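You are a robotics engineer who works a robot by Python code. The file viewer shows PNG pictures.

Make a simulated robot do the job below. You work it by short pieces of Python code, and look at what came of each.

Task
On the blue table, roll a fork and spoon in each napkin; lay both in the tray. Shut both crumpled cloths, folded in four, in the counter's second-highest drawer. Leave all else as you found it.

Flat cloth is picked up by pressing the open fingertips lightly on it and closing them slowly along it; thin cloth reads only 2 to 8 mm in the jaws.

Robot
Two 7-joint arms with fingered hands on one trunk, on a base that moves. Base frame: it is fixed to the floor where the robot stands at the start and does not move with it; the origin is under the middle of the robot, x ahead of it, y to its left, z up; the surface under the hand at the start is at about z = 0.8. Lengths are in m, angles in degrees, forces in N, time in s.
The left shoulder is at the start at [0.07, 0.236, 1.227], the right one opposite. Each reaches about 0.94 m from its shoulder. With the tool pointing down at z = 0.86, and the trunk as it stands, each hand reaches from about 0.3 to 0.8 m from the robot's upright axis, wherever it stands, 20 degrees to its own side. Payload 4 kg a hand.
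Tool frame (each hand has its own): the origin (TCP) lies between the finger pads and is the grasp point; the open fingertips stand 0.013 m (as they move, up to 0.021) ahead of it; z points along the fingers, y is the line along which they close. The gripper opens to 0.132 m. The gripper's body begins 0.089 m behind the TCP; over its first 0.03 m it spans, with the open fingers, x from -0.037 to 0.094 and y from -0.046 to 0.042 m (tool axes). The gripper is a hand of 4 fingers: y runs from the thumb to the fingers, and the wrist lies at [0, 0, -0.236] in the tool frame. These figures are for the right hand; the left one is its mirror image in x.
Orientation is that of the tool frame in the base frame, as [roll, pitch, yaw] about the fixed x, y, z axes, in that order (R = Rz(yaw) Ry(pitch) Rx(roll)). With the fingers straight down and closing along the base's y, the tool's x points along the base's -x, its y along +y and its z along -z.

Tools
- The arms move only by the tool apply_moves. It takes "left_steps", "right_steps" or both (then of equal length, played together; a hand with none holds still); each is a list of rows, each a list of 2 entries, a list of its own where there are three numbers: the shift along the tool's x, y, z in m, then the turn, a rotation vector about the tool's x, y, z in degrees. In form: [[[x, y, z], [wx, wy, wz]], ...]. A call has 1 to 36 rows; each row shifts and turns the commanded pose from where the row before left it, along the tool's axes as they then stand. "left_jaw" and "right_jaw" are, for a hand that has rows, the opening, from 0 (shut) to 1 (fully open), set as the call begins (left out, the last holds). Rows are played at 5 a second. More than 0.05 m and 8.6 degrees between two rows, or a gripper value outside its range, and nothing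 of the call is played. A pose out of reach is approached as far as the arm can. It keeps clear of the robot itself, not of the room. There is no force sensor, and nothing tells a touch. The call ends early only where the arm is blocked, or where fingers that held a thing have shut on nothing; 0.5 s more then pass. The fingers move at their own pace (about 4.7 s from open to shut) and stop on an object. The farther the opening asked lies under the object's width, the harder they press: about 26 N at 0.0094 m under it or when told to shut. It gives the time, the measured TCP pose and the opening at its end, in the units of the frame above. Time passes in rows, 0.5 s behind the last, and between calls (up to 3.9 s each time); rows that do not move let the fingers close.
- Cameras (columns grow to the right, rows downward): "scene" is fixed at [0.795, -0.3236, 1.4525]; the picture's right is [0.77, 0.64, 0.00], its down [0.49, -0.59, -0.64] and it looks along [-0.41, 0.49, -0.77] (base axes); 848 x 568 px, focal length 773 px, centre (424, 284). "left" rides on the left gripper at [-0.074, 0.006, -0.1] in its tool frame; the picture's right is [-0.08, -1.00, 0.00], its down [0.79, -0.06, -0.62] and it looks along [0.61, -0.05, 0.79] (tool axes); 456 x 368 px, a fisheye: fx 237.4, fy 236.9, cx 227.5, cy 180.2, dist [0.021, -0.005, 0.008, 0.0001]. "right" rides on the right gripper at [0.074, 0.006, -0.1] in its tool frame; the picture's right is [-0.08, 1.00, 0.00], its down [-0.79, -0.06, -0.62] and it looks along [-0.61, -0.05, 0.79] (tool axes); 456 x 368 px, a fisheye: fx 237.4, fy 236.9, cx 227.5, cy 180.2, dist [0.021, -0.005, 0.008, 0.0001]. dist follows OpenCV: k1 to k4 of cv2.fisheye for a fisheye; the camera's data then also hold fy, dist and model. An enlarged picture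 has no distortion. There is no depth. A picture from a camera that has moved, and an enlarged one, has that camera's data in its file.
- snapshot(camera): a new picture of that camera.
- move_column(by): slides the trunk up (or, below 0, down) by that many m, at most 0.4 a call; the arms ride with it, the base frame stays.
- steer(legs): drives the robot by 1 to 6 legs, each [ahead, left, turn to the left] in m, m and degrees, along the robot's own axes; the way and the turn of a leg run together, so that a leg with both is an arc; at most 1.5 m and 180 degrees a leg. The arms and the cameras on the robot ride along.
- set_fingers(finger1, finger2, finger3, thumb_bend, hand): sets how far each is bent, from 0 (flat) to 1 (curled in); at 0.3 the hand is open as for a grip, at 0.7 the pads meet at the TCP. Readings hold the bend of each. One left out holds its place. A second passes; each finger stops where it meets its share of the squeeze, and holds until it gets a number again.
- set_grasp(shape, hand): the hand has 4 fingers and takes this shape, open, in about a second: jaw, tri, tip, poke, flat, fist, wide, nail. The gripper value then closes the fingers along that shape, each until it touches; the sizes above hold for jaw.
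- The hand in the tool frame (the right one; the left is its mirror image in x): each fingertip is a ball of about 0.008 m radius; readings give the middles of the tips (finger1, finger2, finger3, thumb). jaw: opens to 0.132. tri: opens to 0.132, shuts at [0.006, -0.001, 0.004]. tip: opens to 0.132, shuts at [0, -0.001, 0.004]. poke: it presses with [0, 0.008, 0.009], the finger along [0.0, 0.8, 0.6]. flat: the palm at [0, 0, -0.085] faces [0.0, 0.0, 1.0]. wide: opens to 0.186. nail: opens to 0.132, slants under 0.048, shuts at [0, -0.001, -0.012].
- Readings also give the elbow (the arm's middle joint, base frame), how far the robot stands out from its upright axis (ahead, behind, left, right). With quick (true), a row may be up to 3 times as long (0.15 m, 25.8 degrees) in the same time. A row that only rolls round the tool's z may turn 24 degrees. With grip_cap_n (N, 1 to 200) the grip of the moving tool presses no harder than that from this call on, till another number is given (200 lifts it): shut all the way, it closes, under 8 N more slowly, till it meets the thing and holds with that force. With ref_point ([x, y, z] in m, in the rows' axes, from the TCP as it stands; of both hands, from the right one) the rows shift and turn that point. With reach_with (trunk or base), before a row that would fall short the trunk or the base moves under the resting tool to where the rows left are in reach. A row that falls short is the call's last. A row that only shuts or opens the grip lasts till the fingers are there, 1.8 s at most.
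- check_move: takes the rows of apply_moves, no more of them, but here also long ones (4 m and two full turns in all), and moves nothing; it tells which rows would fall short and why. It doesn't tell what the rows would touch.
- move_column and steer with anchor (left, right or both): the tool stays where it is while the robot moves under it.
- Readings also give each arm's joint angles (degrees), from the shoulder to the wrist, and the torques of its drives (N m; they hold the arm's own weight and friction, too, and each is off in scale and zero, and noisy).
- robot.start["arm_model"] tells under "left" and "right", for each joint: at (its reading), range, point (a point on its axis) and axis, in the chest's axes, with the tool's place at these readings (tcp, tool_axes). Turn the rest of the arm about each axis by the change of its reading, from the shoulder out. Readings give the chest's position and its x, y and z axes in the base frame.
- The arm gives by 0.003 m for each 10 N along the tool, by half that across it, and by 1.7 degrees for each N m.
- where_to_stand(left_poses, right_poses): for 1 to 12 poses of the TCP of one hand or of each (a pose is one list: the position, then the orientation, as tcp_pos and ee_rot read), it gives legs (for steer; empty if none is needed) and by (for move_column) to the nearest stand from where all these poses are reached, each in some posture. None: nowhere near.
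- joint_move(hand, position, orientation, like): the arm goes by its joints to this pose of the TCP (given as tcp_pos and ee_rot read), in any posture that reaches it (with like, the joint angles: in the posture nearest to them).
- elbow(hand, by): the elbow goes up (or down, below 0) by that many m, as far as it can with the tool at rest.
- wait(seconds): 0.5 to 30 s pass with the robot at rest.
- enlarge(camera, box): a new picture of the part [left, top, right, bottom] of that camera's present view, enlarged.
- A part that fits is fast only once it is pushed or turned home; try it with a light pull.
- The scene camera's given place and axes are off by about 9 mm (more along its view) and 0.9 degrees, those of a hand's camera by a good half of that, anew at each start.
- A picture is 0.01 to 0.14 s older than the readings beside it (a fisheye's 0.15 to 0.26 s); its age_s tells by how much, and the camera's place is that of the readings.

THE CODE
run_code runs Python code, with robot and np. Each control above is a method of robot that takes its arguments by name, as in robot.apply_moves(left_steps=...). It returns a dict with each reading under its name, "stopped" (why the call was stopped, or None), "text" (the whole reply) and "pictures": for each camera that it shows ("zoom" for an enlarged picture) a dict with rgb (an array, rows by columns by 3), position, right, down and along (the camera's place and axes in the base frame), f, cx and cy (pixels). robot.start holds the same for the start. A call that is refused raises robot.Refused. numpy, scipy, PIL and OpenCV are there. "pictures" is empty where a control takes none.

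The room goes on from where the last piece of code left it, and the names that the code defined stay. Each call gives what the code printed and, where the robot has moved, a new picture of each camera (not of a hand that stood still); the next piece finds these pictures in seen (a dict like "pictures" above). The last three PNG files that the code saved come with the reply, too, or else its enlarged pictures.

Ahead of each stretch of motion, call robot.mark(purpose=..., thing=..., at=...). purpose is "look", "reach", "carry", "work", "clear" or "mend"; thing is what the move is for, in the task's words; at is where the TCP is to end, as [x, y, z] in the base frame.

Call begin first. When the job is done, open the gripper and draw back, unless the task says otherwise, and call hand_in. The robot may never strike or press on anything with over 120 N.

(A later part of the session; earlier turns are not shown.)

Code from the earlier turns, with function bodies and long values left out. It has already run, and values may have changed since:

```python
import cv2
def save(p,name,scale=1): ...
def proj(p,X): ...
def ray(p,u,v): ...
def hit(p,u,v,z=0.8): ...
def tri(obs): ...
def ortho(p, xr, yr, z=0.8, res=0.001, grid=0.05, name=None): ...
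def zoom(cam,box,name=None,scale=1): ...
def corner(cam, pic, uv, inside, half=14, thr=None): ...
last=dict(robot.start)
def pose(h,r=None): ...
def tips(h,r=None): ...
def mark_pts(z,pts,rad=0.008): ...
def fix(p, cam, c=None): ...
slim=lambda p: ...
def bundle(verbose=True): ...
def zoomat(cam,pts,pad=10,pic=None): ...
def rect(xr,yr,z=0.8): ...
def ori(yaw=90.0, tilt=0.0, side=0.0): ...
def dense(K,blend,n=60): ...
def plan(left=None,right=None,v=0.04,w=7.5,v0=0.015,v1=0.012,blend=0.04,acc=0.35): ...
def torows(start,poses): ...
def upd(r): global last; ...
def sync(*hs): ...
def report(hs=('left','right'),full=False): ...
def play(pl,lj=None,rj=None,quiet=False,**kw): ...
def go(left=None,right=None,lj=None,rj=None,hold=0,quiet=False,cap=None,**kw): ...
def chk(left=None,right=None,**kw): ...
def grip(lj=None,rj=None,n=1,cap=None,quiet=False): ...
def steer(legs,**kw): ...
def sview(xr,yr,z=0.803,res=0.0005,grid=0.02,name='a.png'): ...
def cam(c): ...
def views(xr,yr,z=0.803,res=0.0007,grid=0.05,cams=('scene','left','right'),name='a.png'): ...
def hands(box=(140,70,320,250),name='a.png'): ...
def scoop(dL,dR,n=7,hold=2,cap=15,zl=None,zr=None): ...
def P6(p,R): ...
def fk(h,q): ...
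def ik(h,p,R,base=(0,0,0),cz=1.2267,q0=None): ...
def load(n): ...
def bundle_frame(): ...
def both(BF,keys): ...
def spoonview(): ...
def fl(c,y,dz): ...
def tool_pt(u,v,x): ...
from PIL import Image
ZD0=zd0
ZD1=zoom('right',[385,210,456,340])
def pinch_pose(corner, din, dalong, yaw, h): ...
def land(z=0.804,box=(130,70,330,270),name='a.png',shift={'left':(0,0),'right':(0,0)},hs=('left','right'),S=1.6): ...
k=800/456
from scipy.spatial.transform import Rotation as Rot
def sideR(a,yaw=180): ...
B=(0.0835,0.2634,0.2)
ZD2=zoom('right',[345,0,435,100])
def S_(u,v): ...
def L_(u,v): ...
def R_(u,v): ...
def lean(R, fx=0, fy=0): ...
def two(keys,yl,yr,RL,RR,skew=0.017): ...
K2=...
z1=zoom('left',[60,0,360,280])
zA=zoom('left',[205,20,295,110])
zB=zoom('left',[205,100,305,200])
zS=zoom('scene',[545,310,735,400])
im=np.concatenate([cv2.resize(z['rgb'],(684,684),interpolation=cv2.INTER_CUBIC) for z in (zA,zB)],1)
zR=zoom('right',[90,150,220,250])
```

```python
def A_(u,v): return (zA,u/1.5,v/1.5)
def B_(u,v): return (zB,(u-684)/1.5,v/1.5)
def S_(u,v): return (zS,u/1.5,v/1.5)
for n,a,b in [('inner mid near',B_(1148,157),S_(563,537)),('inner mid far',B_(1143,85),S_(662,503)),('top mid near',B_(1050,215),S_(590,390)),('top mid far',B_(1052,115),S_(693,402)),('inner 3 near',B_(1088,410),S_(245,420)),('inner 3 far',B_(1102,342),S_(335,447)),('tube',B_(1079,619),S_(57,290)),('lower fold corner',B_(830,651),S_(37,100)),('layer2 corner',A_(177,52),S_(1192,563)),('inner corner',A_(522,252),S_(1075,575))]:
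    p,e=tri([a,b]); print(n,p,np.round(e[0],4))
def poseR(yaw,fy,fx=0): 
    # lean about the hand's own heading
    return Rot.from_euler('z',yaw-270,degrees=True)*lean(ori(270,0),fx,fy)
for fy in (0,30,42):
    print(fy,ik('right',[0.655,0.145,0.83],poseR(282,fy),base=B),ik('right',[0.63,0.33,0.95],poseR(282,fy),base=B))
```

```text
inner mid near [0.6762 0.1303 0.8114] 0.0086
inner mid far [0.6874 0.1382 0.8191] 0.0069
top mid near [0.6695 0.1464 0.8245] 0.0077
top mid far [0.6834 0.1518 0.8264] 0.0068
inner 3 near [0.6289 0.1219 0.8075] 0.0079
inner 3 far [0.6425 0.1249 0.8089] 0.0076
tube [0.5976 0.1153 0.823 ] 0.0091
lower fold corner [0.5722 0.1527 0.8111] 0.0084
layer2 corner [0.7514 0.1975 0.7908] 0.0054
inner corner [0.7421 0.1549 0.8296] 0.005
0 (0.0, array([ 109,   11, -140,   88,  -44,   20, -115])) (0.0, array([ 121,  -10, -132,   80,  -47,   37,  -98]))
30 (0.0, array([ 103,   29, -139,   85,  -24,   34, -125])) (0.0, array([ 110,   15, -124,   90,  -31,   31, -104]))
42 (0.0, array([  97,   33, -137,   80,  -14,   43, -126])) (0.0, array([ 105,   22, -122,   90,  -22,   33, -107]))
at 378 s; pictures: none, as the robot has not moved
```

```python
RG=poseR(283,40)
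ax=np.array([np.cos(np.radians(103)),np.sin(np.radians(103)),0])
G=np.array([0.677,0.169,0.8355])
KR=[([0.57,0.02,0.945],poseR(225,12)),([0.665,0.09,0.90],poseR(275,35)),(G-0.036*ax+[0,0,0.004],RG)]
KL=[([0.66,0.33,0.93],ori(99,0)),([0.63,0.45,0.93],ori(99,0)),([0.61,0.53,0.92],ori(99,0))]
chk(left=KL,right=KR)
robot.mark(purpose='mend',thing='red checked cloth, even up the second fold',at=list(G))
go(left=KL,right=KR,lj=0.5,rj=0.32,w=7.5,v1=0.008)
z2=zoom('right',[100,30,340,270]); save(z2,'a.png',1.8); save(zoom('scene',[560,280,780,430]),'b.png',1.2)
```

```text
18 rows: every row is in reach
left fingertips at the last pose, as now bent (base frame): [[0.628, 0.563, 0.915], [0.605, 0.561, 0.914], [0.583, 0.557, 0.914], [0.615, 0.499, 0.917]]
right fingertips at the last pose, as now bent (base frame): [[0.711, 0.125, 0.82], [0.688, 0.119, 0.82], [0.666, 0.115, 0.82], [0.68, 0.157, 0.853]]
t 383.1 rows 18
L [0.6107 0.5316 0.9202] err mm [0.7 1.6 0.2] deg [-0.4 -0.2 -0.2] gap 0.0655 bend [0.5, 0.5, 0.5, 0.5] j [115, 42, -126, 104, -68, 13, -113]
R [0.6854 0.1348 0.8394] err mm [ 0.3  0.9 -0.1] deg [-0.1 -0.1 -0.1] gap 0.0419 bend [0.57, 0.57, 0.57, 0.57] j [93, 33, -126, 72, -31, 46, -137]
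at 383 s; pictures: scene, right, left, a.png, b.png
```

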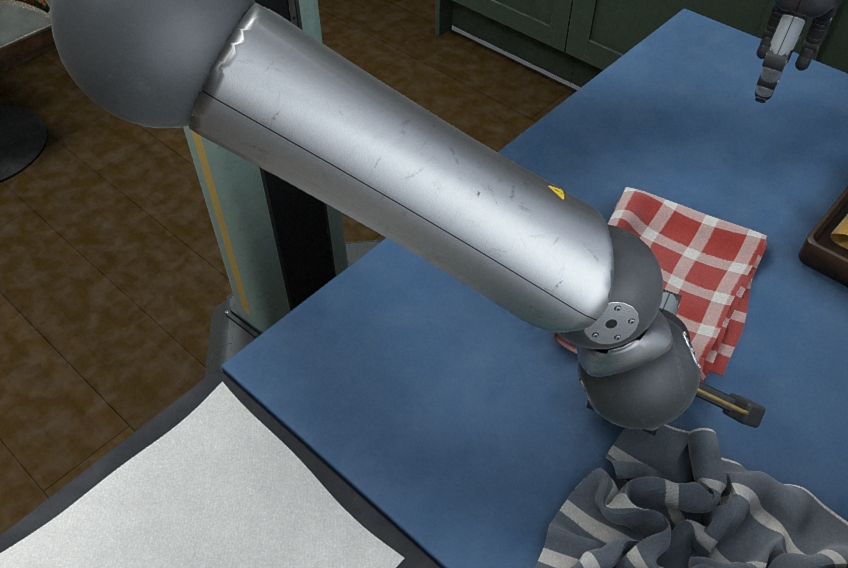

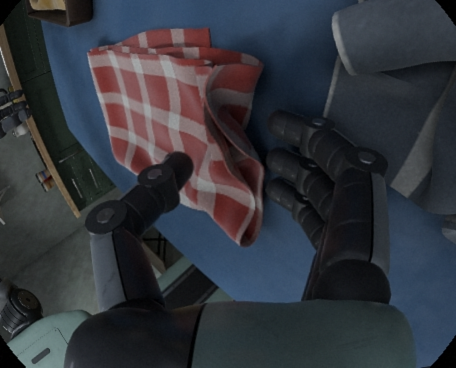

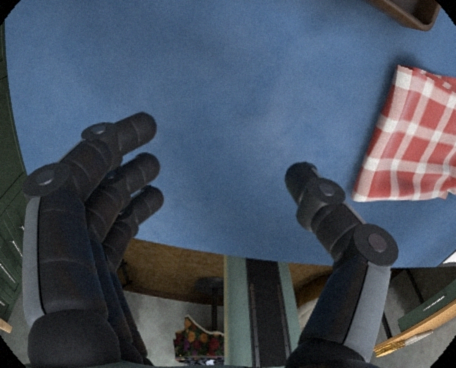

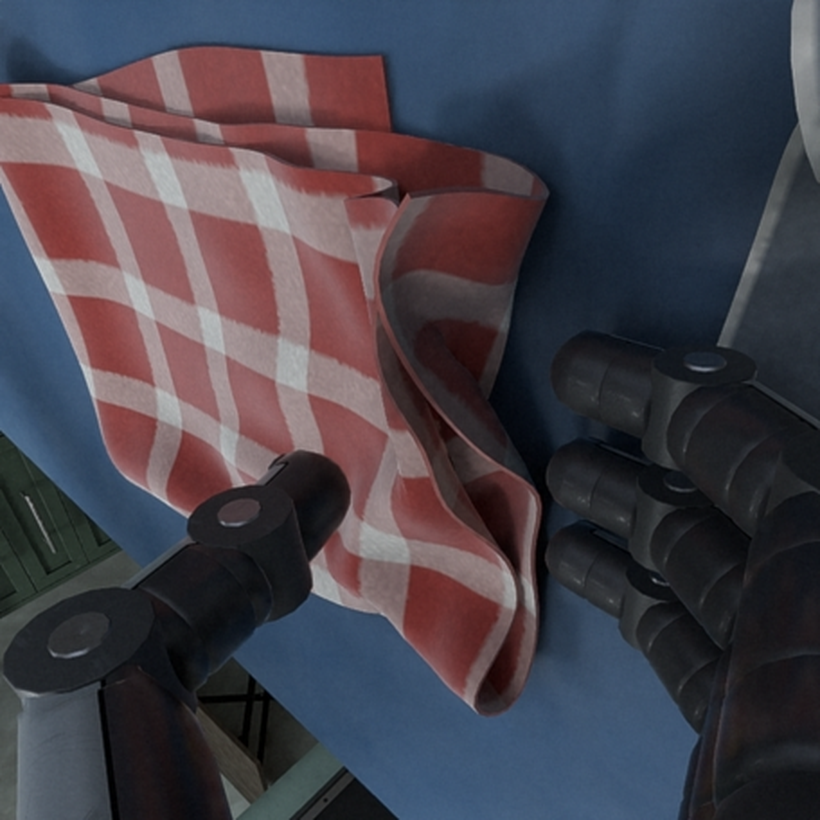

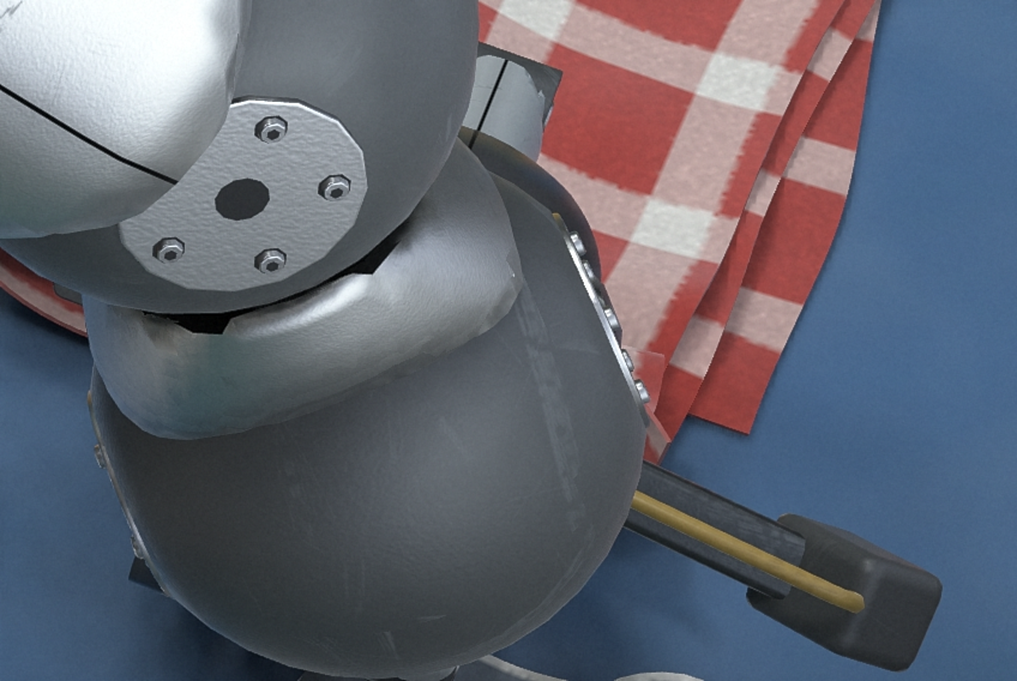

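```python
print(tri([(z2,530/1.8,482/1.8),B_(1148,157)]),tri([(z2,540/1.8,610/1.8),B_(1102,342)]),tri([(z2,408/1.8,195/1.8),A_(522,252)]),tri([(z2,384/1.8,55/1.8),A_(177,52)]))
G=np.array([0.675,0.168,0.8335])
go(right=[(G-0.032*ax+[0,0,-0.0005],RG),(G,RG)],v=0.007,v0=0.004,v1=0.004,blend=0.004)
z2=zoom('right',[100,30,340,270]); save(z2,'a.png',1.8); print(tips('right'))
```

```text
(array([0.6699, 0.1324, 0.8089]), [0.0038933147462003057, 0.0038933075969499235]) (array([0.6309, 0.1229, 0.8039]), [0.0006556329792041391, 0.0006558670639766605]) (array([0.7364, 0.1553, 0.8322]), [0.0009256321403115484, 0.0009253300715814763]) (array([0.7445, 0.1973, 0.794 ]), [0.0015647261747076004, 0.0015644725184489666])
t 384.8 rows 7
R [0.6748 0.1686 0.8335] err mm [-0.2  0.6  0. ] deg [-0.1 -0.1 -0.1] gap 0.0419 bend [0.57, 0.57, 0.57, 0.57] j [92, 32, -124, 75, -31, 41, -134]
[[0.7018 0.1554 0.8112]
 [0.6787 0.1498 0.8109]
 [0.6567 0.1454 0.8109]
 [0.6692 0.1935 0.8501]]
at 385 s; pictures: scene, right, a.png
```

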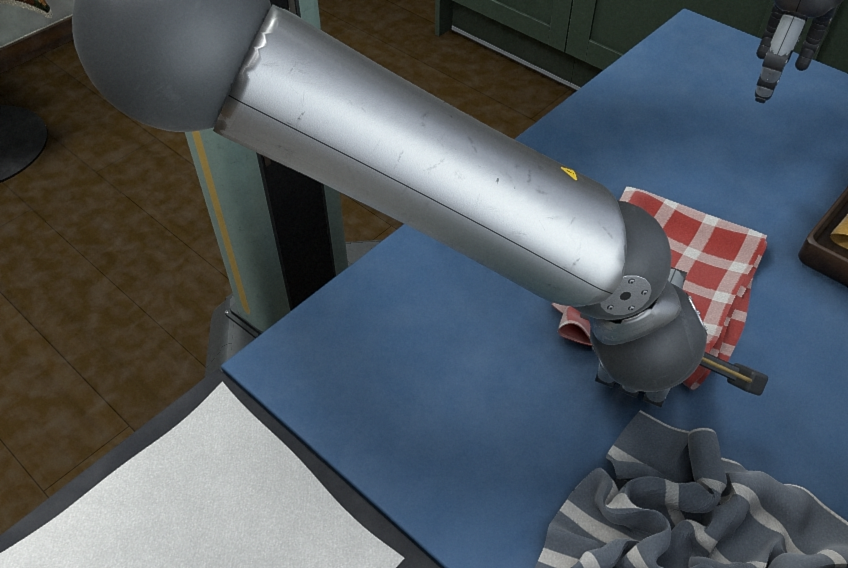

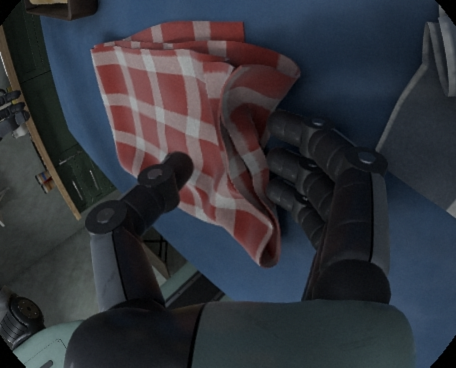

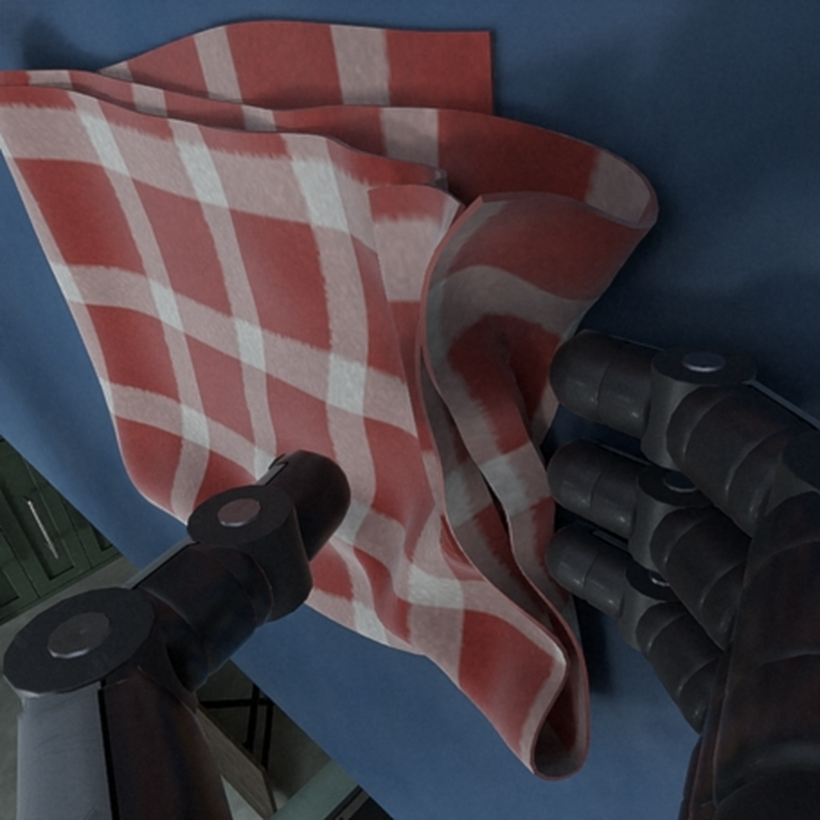

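```python
def intool(h,pic,u,v,x=0.0):
    p,R=pose(h); d=R.inv().apply(np.array(ray(pic,u,v)).ravel()); o=R.inv().apply(np.array(pic['position'])-p)
    t=(x-o[0])/d[0]; return (o+t*d).round(4)
for n,(u,v) in dict(inner_far=(483,460),inner_near=(500,500),top_far=(440,470),top_near=(448,510),mid_tip=(590,480)).items():
    print(n,[intool('right',z2,u/1.8,v/1.8,x) for x in (0.01,0.0,-0.01)])
```

```text
inner_far [array([0.01  , 0.0072, 0.0013]), array([0.    , 0.0076, 0.0172]), array([-0.01  ,  0.0081,  0.0332])]
inner_near [array([ 0.01  ,  0.0094, -0.0118]), array([0.    , 0.0102, 0.0022]), array([-0.01  ,  0.011 ,  0.0161])]
top_far [array([ 0.01  , -0.0008, -0.0012]), array([ 0.    , -0.0016,  0.0144]), array([-0.01  , -0.0024,  0.03  ])]
top_near [array([ 0.01  ,  0.0006, -0.0137]), array([ 0., -0., -0.]), array([-0.01  , -0.0006,  0.0136])]
mid_tip [array([ 0.01  ,  0.0253, -0.0076]), array([0.    , 0.0286, 0.007 ]), array([-0.01  ,  0.0319,  0.0216])]
at 385 s; pictures: none, as the robot has not moved
```

```python
G2=G+0.005*ax; G2[2]=0.8225
go(right=[(G2,RG)],rj=0.0,cap=16,v=0.0016,v0=0.001,v1=0.0016,hold=2)
z2=zoom('right',[100,30,340,270]); save(z2,'a.png',1.8); report(('right',),True)
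```

```text
t 387.3 rows 10
R [0.6744 0.1735 0.8228] err mm [0.5 0.6 0.3] deg [-0.1 -0.1 -0.1] gap 0.0 bend [0.73, 0.68, 0.73, 0.7] j [91, 31, -124, 74, -30, 41, -135]
R [0.6744 0.1735 0.8228] err mm [0.5 0.6 0.3] deg [-0.1 -0.1 -0.1] gap 0.0 bend [0.73, 0.68, 0.73, 0.7] j [91, 31, -124, 74, -30, 41, -135]
   tips [[0.0232, 0.0, 0.0042], [0.0, 0.0107, 0.0078], [-0.0228, -0.0001, 0.0055], [0.0, -0.0077, 0.0047]] tq [23.52, -1.3, 7.82, -1.82, 0.83, 0.42, 0.17]
at 388 s; pictures: scene, right, a.png
```

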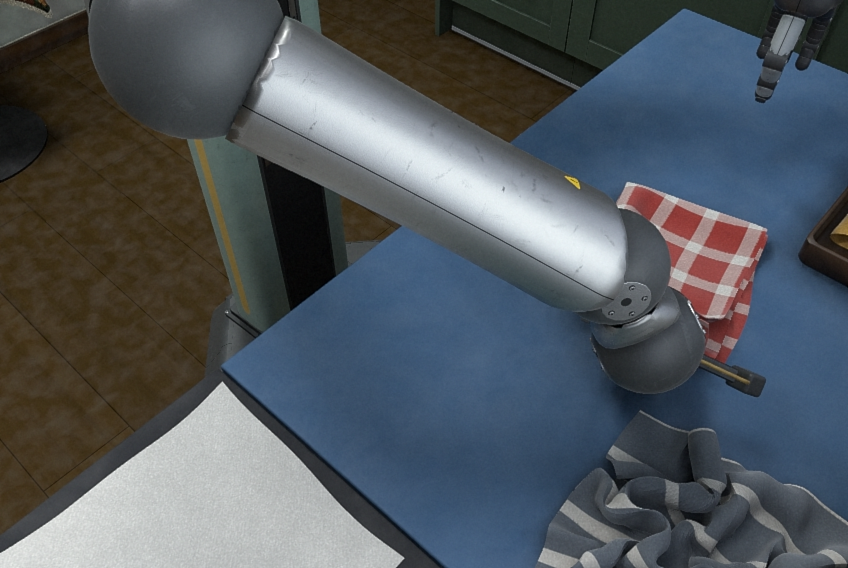

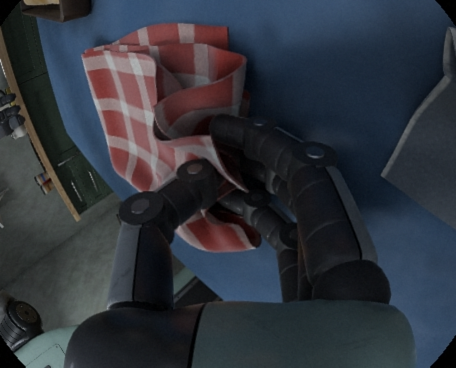

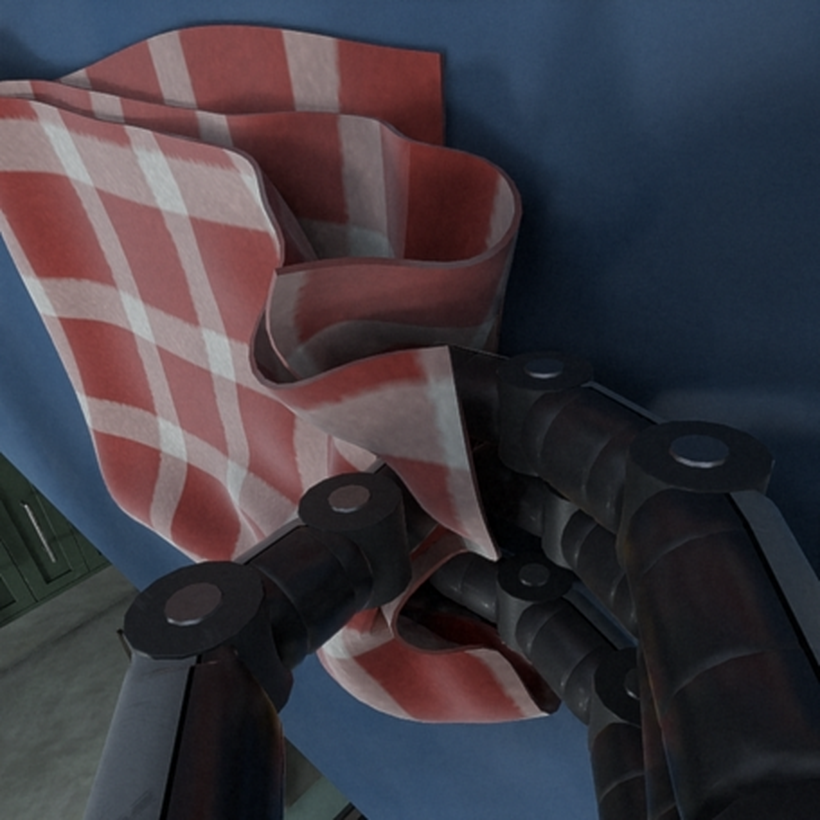

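```python
z3=zoom('right',[160,95,280,215]); save(z3,'a.png',1.9); z4=zoom('left',[340,40,456,220]); save(z4,'b.png',1.6); save(zoom('scene',[670,270,770,370]),'c.png')
```

```text
at 388 s; pictures: a.png, b.png, c.png
```

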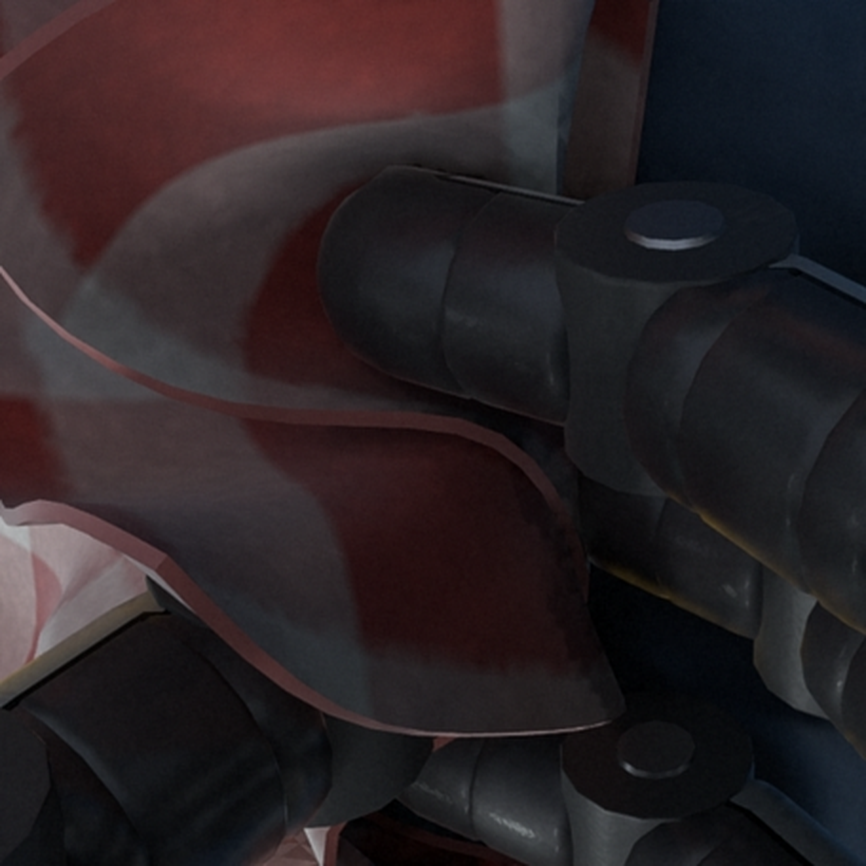

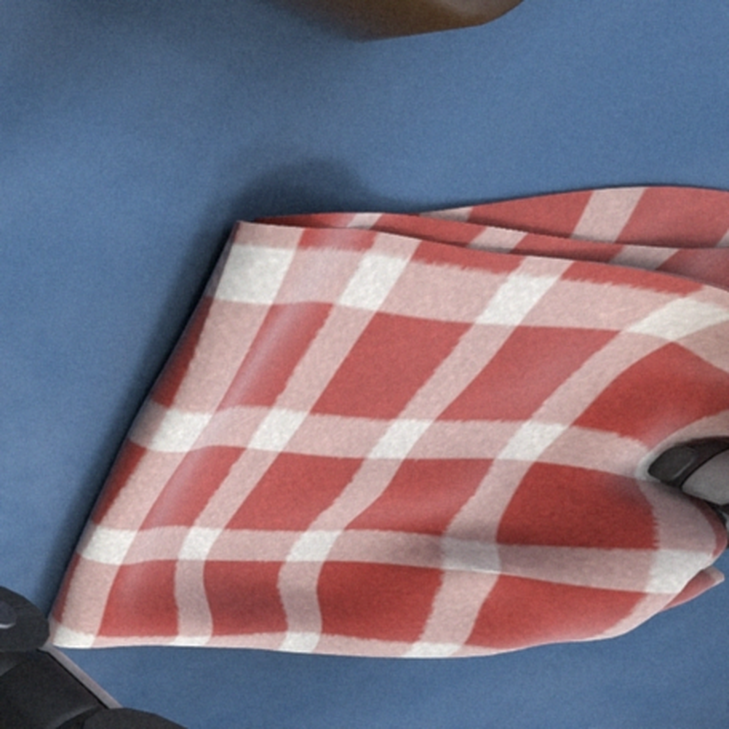

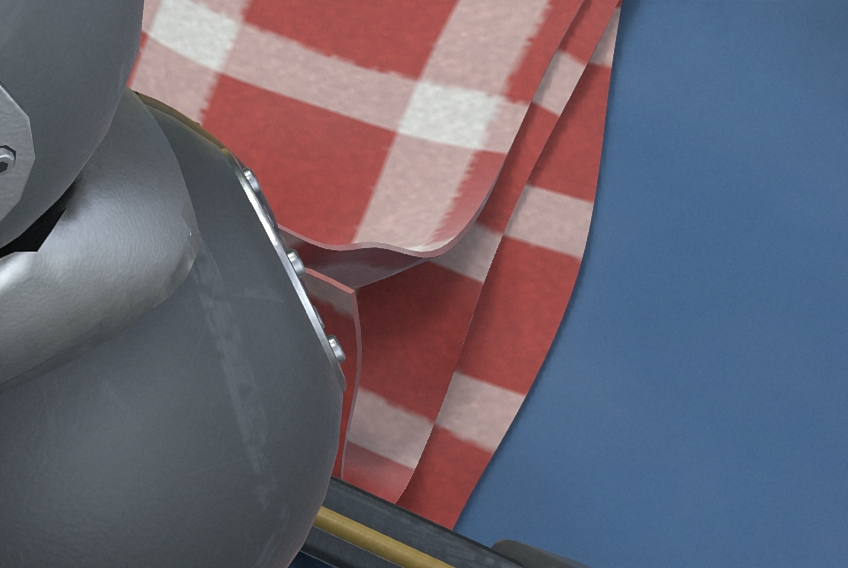

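```python
a2=np.radians(100.8); ax2=np.array([np.cos(a2),np.sin(a2),0]); P0=np.array([0.672,0.19,0.0])
def PP(al,H): return P0+al*ax2+np.array([0,0,0.808+H])
KR=[(PP(0.0,0.05),poseR(282,38)),(PP(0.07,0.15),poseR(281,30)),(PP(0.15,0.215),poseR(281,20)),(PP(0.215,0.225),poseR(281,15))]
chk(right=KR)
go(right=KR,v=0.02,v0=0.006,v1=0.008)
z2=zoom('right',[60,0,380,300]); z4=zoom('left',[290,30,456,290])
im=np.concatenate([cv2.resize(z['rgb'],(800,800),interpolation=cv2.INTER_CUBIC) for z in (z2,z4)],1); Image.fromarray(im).save('a.png')
```

```text
11 rows: every row is in reach
right fingertips at the last pose, as now bent (base frame): [[0.653, 0.412, 1.032], [0.633, 0.393, 1.022], [0.607, 0.405, 1.032], [0.63, 0.409, 1.03]]
t 392.8 rows 19
R [0.6311 0.4024 1.0326] err mm [-0.6  1.2 -0.4] deg [0.1 0.  0. ] gap 0.0 bend [0.76, 0.66, 0.77, 0.7] j [117, -3, -113, 74, -57, 37, -104]
at 393 s; pictures: scene, right, a.png
```

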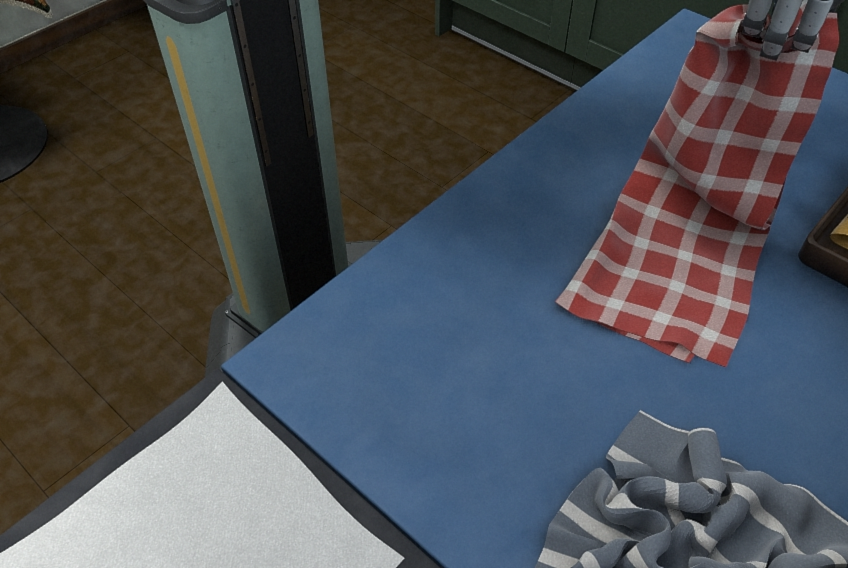

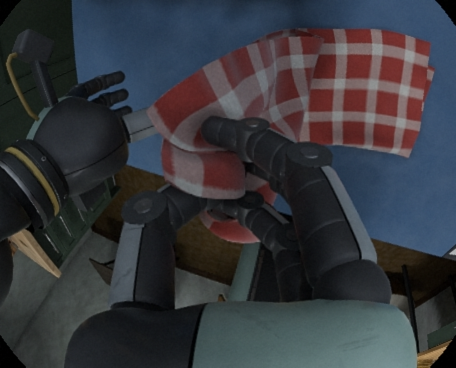

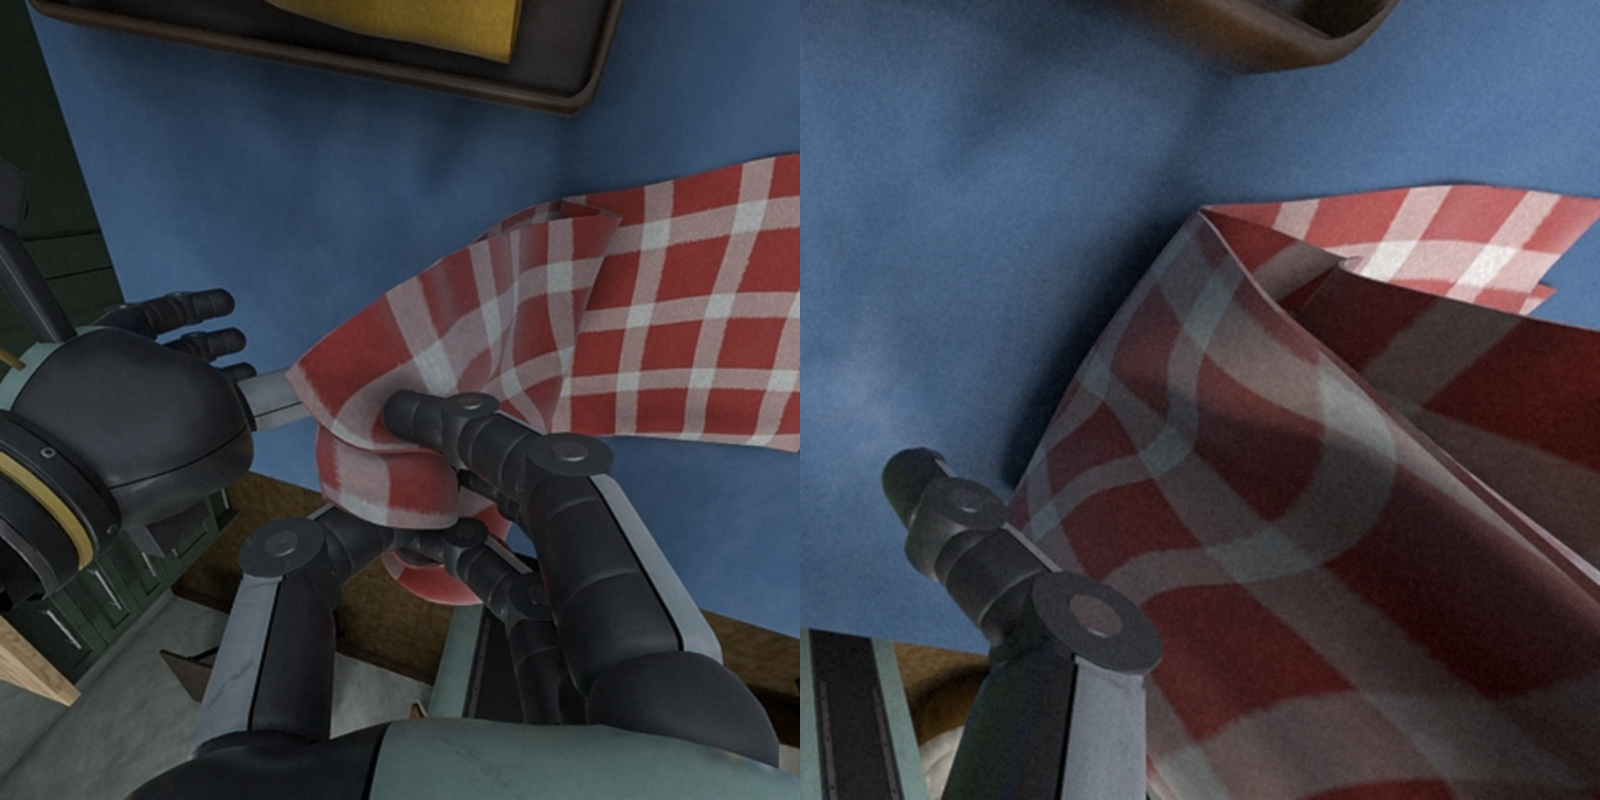

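```python
KR=[(PP(0.26,0.232),poseR(281,25)),(PP(0.305,0.195),poseR(281,35))]
KL=[([0.60,0.58,0.92],ori(99,0)),([0.595,0.64,0.92],ori(99,0))]
chk(left=KL,right=KR)
go(left=KL,right=KR,v=0.018,v0=0.008,v1=0.006)
z2=zoom('right',[140,0,456,300]); z4=zoom('left',[290,30,456,290])
im=np.concatenate([cv2.resize(z['rgb'],(800,800),interpolation=cv2.INTER_CUBIC) for z in (z2,z4)],1); Image.fromarray(im).save('a.png')
save(zoom('scene',[560,0,848,370]),'b.png',1.3)
```

```text
6 rows: every row is in reach
left fingertips at the last pose, as now bent (base frame): [[0.611, 0.685, 0.914], [0.589, 0.682, 0.914], [0.566, 0.678, 0.914], [0.602, 0.599, 0.917]]
right fingertips at the last pose, as now bent (base frame): [[0.636, 0.501, 1.004], [0.616, 0.484, 0.989], [0.591, 0.493, 1.006], [0.614, 0.495, 1.002]]
t 396.3 rows 9
L [0.5954 0.641  0.9194] err mm [ 0.4  1.  -0.6] deg [ 0.  -0.2 -0.2] gap 0.0655 bend [0.5, 0.5, 0.5, 0.5] j [120, 55, -132, 102, -70, 12, -127]
R [0.6144 0.4908 1.002 ] err mm [-0.4  1.2 -1. ] deg [-0.1 -0.1 -0.1] gap 0.0 bend [0.76, 0.66, 0.77, 0.7] j [104, 0, -105, 75, -43, 28, -101]
at 396 s; pictures: scene, right, left, a.png, b.png
```

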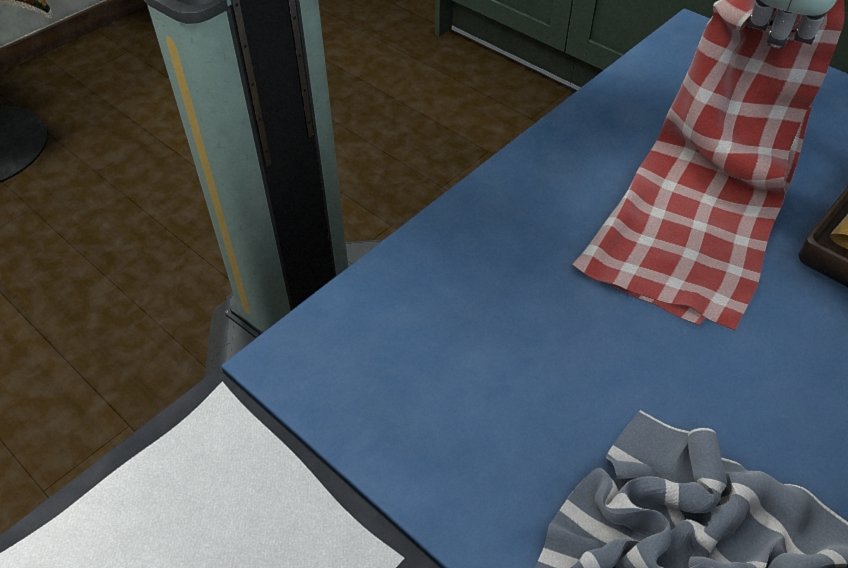

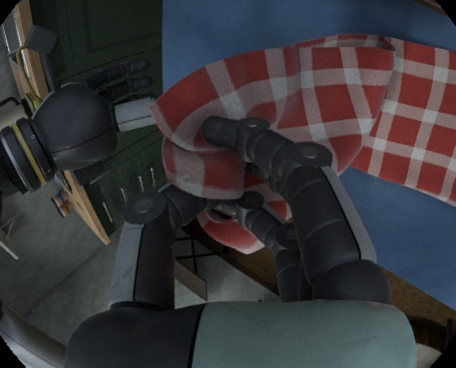

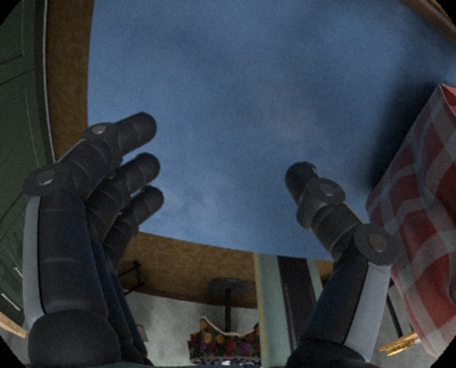

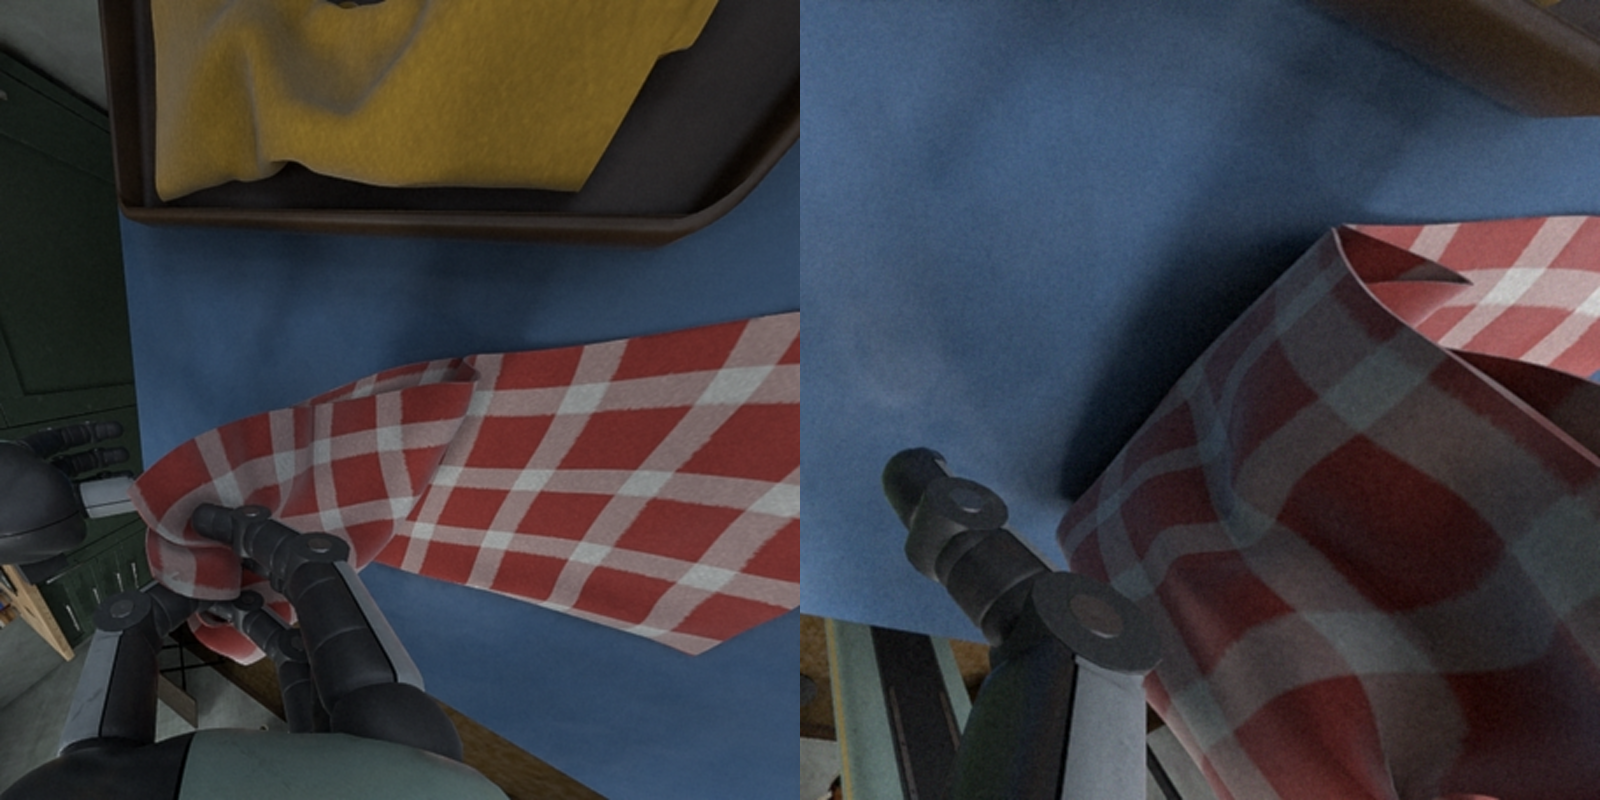

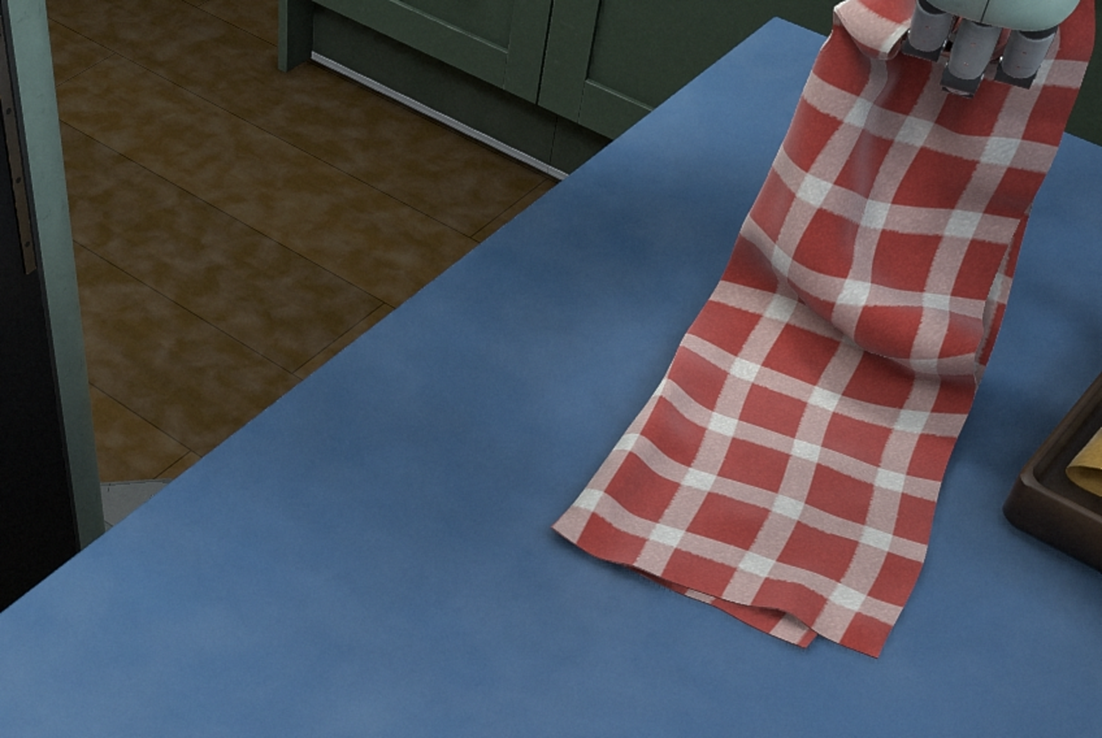

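```python
def D0(u,v): return (ZD0,u/2,v/2)
def D2(u,v): return (ZD2,(u-800)/k,v/k)
for n,a,b in [('h1 +x',D0(577,293),D2(1003,685)),('h1 -x',D0(688,288),D2(1095,676)),('h2 +x',D0(508,218),D2(1018,610)),('h2 -x',D0(604,214),D2(1115,600)),('h3 +x',D0(452,160),D2(1036,527)),('h3 -x',D0(537,156),D2(1138,514)),('h4 +x',D0(419,125),D2(1049,461)),('h4 -x',D0(497,122),D2(1156,448)),('top corner',D0(838,331),D2(1157,706)),('d12 +x',D0(458,263),D2(937,657)),('d12 -x',D0(693,253),D2(1154,636)),('d23 +x',D0(407,199),D2(950,583)),('d23 -x',D0(613,189),D2(1179,557)),('foot',D0(428,28),D2(1313,130))]:
    p,e=tri([a,b]); print(n,p,np.round(e[0],4))
save(ZD1,'a.png',1.6)
```

```text
h1 +x [-0.2989  1.4175  0.8091] 0.0044
h1 -x [-0.4948  1.4209  0.8085] 0.0043
h2 +x [-0.2935  1.4107  0.6692] 0.0034
h2 -x [-0.4948  1.4234  0.6678] 0.0037
h3 +x [-0.301   1.423   0.5244] 0.0043
h3 -x [-0.5019  1.4349  0.5219] 0.0032
h4 +x [-0.2987  1.422   0.4228] 0.004
h4 -x [-0.5077  1.4442  0.4174] 0.0043
top corner [-0.6431  1.4179  0.8813] 0.0044
d12 +x [-0.1607  1.4544  0.7349] 0.0031
d12 -x [-0.643   1.4831  0.7315] 0.0051
d23 +x [-0.1684  1.4672  0.5906] 0.0043
d23 -x [-0.6602  1.5039  0.5823] 0.0059
foot [-0.6376  1.4718  0.0285] 0.0022
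at 396 s; pictures: a.png
```

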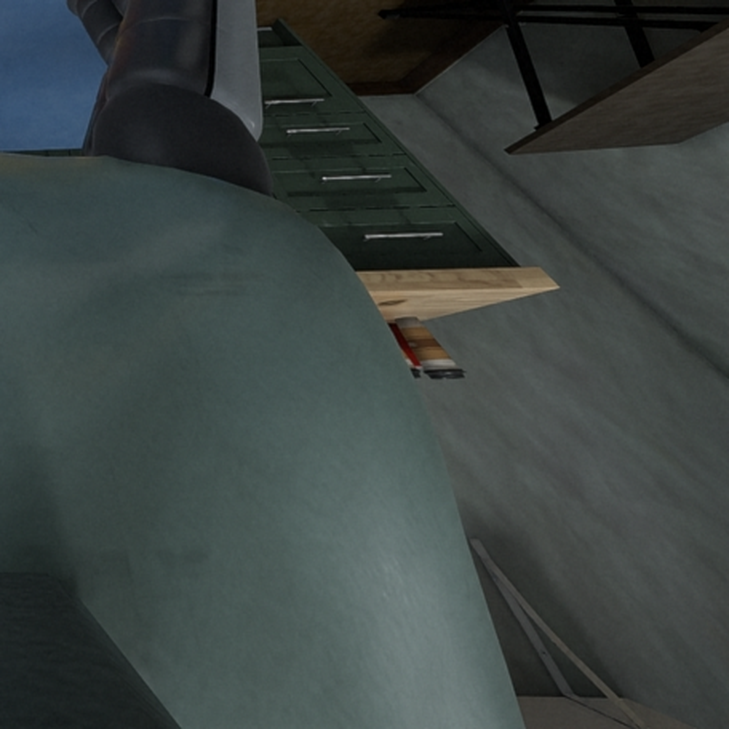

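```python
ps=cam('scene')
for n,(u,v) in dict(stand_foot=(250,50),stand_foot2=(165,10),disc_r=(47,135),disc_b=(0,181),disc_t=(0,104),skirt=(0,90),skirt2=(160,0),counter_foot=(441,36)).items(): print(n,hit(ps,u,v,0.0))
def D0(u,v): return (ZD0,u/2,v/2)
print('board corner',tri([D0(750,187),D2(1338,540)]), tri([D0(750,187),(ZD1,506/1.6,152/1.6)]))
print([ (k_,last[k_]) for k_ in last if 'stand' in k_ or 'out' in k_ or 'chest' in k_])
print(last['text'][-1500:])
save(zoom('scene',[0,0,460,300]),'a.png',1.3)
```

```text
stand_foot [-1.0707  1.0189  0.    ]
stand_foot2 [-1.4802  0.9912 -0.    ]
disc_r [-1.192   0.3424  0.    ]
disc_b [-1.1157  0.1477  0.    ]
disc_t [-1.43    0.3329  0.    ]
skirt [-1.4943  0.3708  0.    ]
skirt2 [-1.5469  1.021   0.    ]
counter_foot [-0.6455  1.4909  0.    ]
board corner (array([-1.0402,  1.5778,  0.5659]), [0.0068414760634584815, 0.006839069741675157]) (array([-1.0953,  1.6252,  0.5439]), [0.003925270273935541, 0.003922939495264479])
[('stands out', [0.64, 0.29, 0.59, 0.3]), ('chest position', [0.0864, 0.2673, 1.2288]), ('chest axes', [[1.0, 0.003, -0.004], [-0.003, 1.0, -0.0017], [0.004, 0.0017, 1.0]]), ("left joints allow a turn about the tool's z of", [40.0, -300.0]), ("right joints allow a turn about the tool's z of", [300.0, -110.0])]
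t: 396.3
left_tcp_pos: [0.5954, 0.641, 0.9194]
left_ee_rot: [-180.0, 0.2, -171.2]
left_finger_gap: 0.0655
left_shape: jaw
left_bend: [0.5, 0.5, 0.5, 0.5]
left_fingertips: [[-0.023, 0.0408, 0.0048], [0.0001, 0.0407, 0.0045], [0.0234, 0.0409, 0.0046], [-0.0004, -0.0434, 0.0029]]
left_joint angles: [120.0, 54.6, -131.9, 102.5, -69.9, 12.5, -127.4]
left_joint torques: [16.33, -5.57, 8.1, -2.35, -0.04, -0.21, -0.01]
left_elbow: [0.351, 0.7708, 1.3209]
right_tcp_pos: [0.6144, 0.4908, 1.002]
right_ee_rot: [-145.1, -0.1, 10.9]
right_finger_gap: 0.0
right_shape: jaw
right_bend: [0.76, 0.66, 0.77, 0.7]
right_fingertips: [[0.0228, -0.0062, 0.0019], [-0.0002, 0.0129, 0.007], [-0.0232, -0.0084, 0.0007], [-0.0001, -0.0038, 0.0033]]
right_joint angles: [103.5, 0.0, -105.1, 75.4, -42.8, 28.0, -101.4]
right_joint torques: [24.27, 1.27, 9.08, -2.93, 1.25, 0.25, 0.1]
right_elbow: [0.4919, 0.0612, 1.3021]
left joints allow a turn about the tool's z of: [40.0, -300.0]
right joints allow a turn about the tool's z of: [300.0, -110.0]
trunk travel left (down, up): [-0.709, 0.231]
robot x, y, heading: [0.0835, 0.2634, 0.3]
stands out: [0.64, 0.29, 0.59, 0.3]
chest position: [0.0864, 0.2673, 1.2288]
chest axes: [[1.0, 0.003, -0.004], [-0.003, 1.0, -0.0017], [0.004, 0.0017, 1.0]]
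at 396 s; pictures: a.png
```

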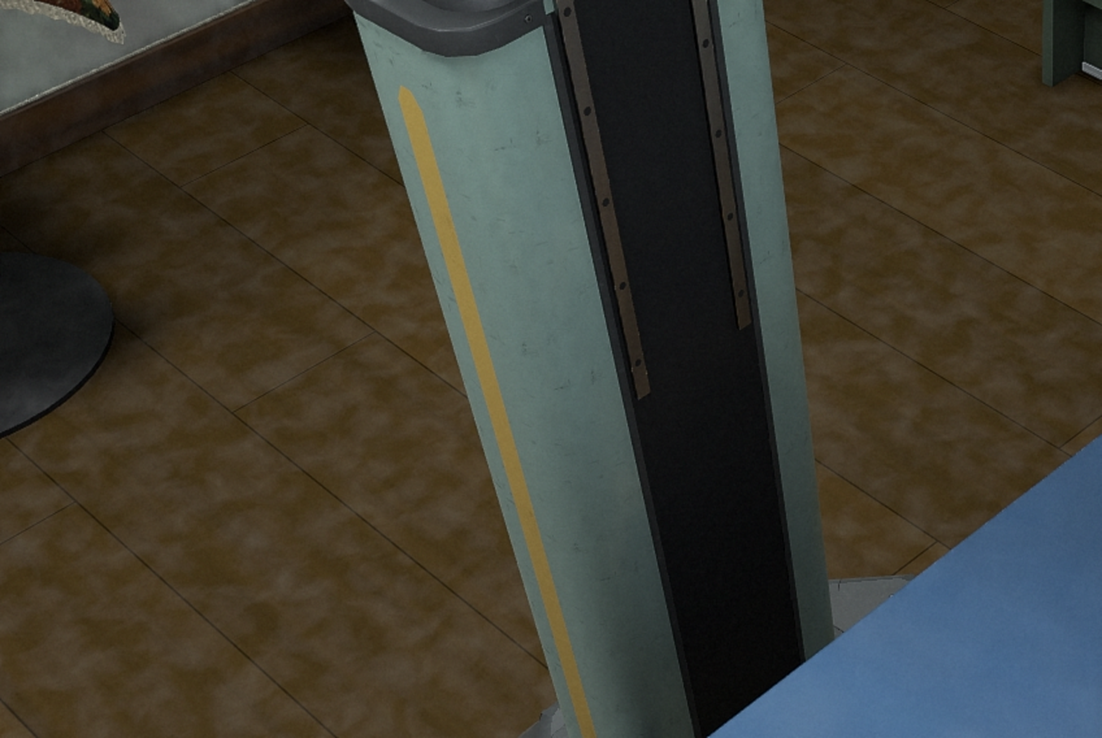

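```python
KR=[([0.615,0.43,1.13],poseR(279,35)),([0.60,0.33,1.26],poseR(275,38)),([0.58,0.27,1.31],poseR(272,40))]
KL=[([0.59,0.635,0.925],ori(105,0)),([0.57,0.61,0.94],ori(125,0)),([0.55,0.58,0.96],ori(150,0))]
chk(left=KL,right=KR)
print(ik('right',*KR[-1],base=B))
```

```text
13 rows: every row is in reach
left fingertips at the last pose, as now bent (base frame): [[0.526, 0.622, 0.954], [0.515, 0.602, 0.954], [0.503, 0.582, 0.954], [0.587, 0.56, 0.956]]
right fingertips at the last pose, as now bent (base frame): [[0.602, 0.278, 1.312], [0.579, 0.266, 1.296], [0.556, 0.277, 1.314], [0.579, 0.276, 1.31]]
(0.0, array([130,  33, -92,  92, -62,  51, -95]))
at 396 s; pictures: scene
```

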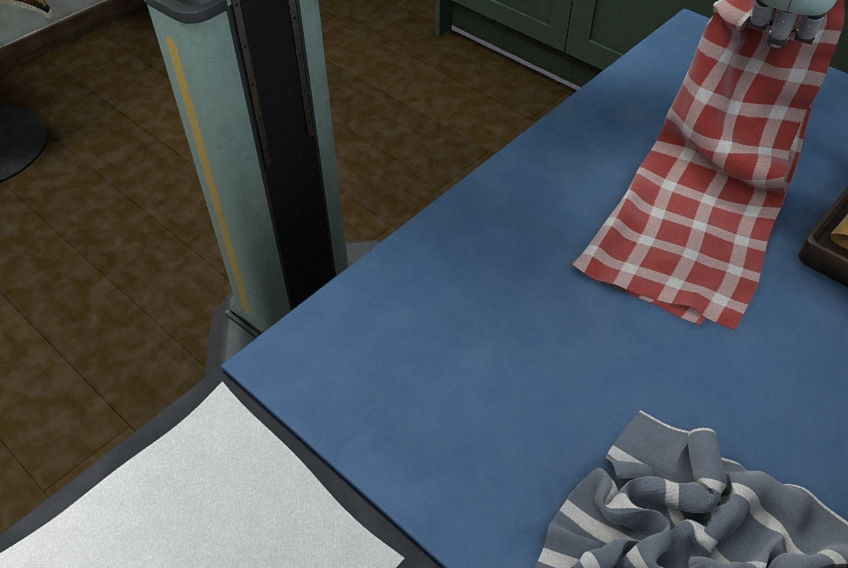

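```python
robot.mark(purpose='mend',thing='red checked cloth, let the strip hang straight',at=[0.58,0.27,1.31])
go(right=KR,cap=22,v=0.024,v0=0.008,v1=0.008)
z2=zoom('right',[110,40,370,300]); save(z2,'a.png',1.7)
save(zoom('scene',[560,0,848,300]),'b.png',1.3); report(('right',),True)
```

```text
t 400.5 rows 19
R [0.5782 0.2713 1.3099] err mm [-1.8  1.3 -0.1] deg [-0.2 -0.3  0.3] gap 0.0 bend [0.77, 0.65, 0.78, 0.7] j [132, 34, -93, 93, -61, 51, -94]
R [0.5782 0.2713 1.3099] err mm [-1.8  1.3 -0.1] deg [-0.2 -0.3  0.3] gap 0.0 bend [0.77, 0.65, 0.78, 0.7] j [132, 34, -93, 93, -61, 51, -94]
   tips [[0.0234, -0.0093, 0.0006], [-0.0005, 0.0158, 0.0084], [-0.0233, -0.01, -0.0006], [-0.0001, -0.0014, 0.0025]] tq [19.46, -2.91, 8.0, -5.18, 1.16, 0.19, 0.06]
at 401 s; pictures: scene, right, a.png, b.png
```

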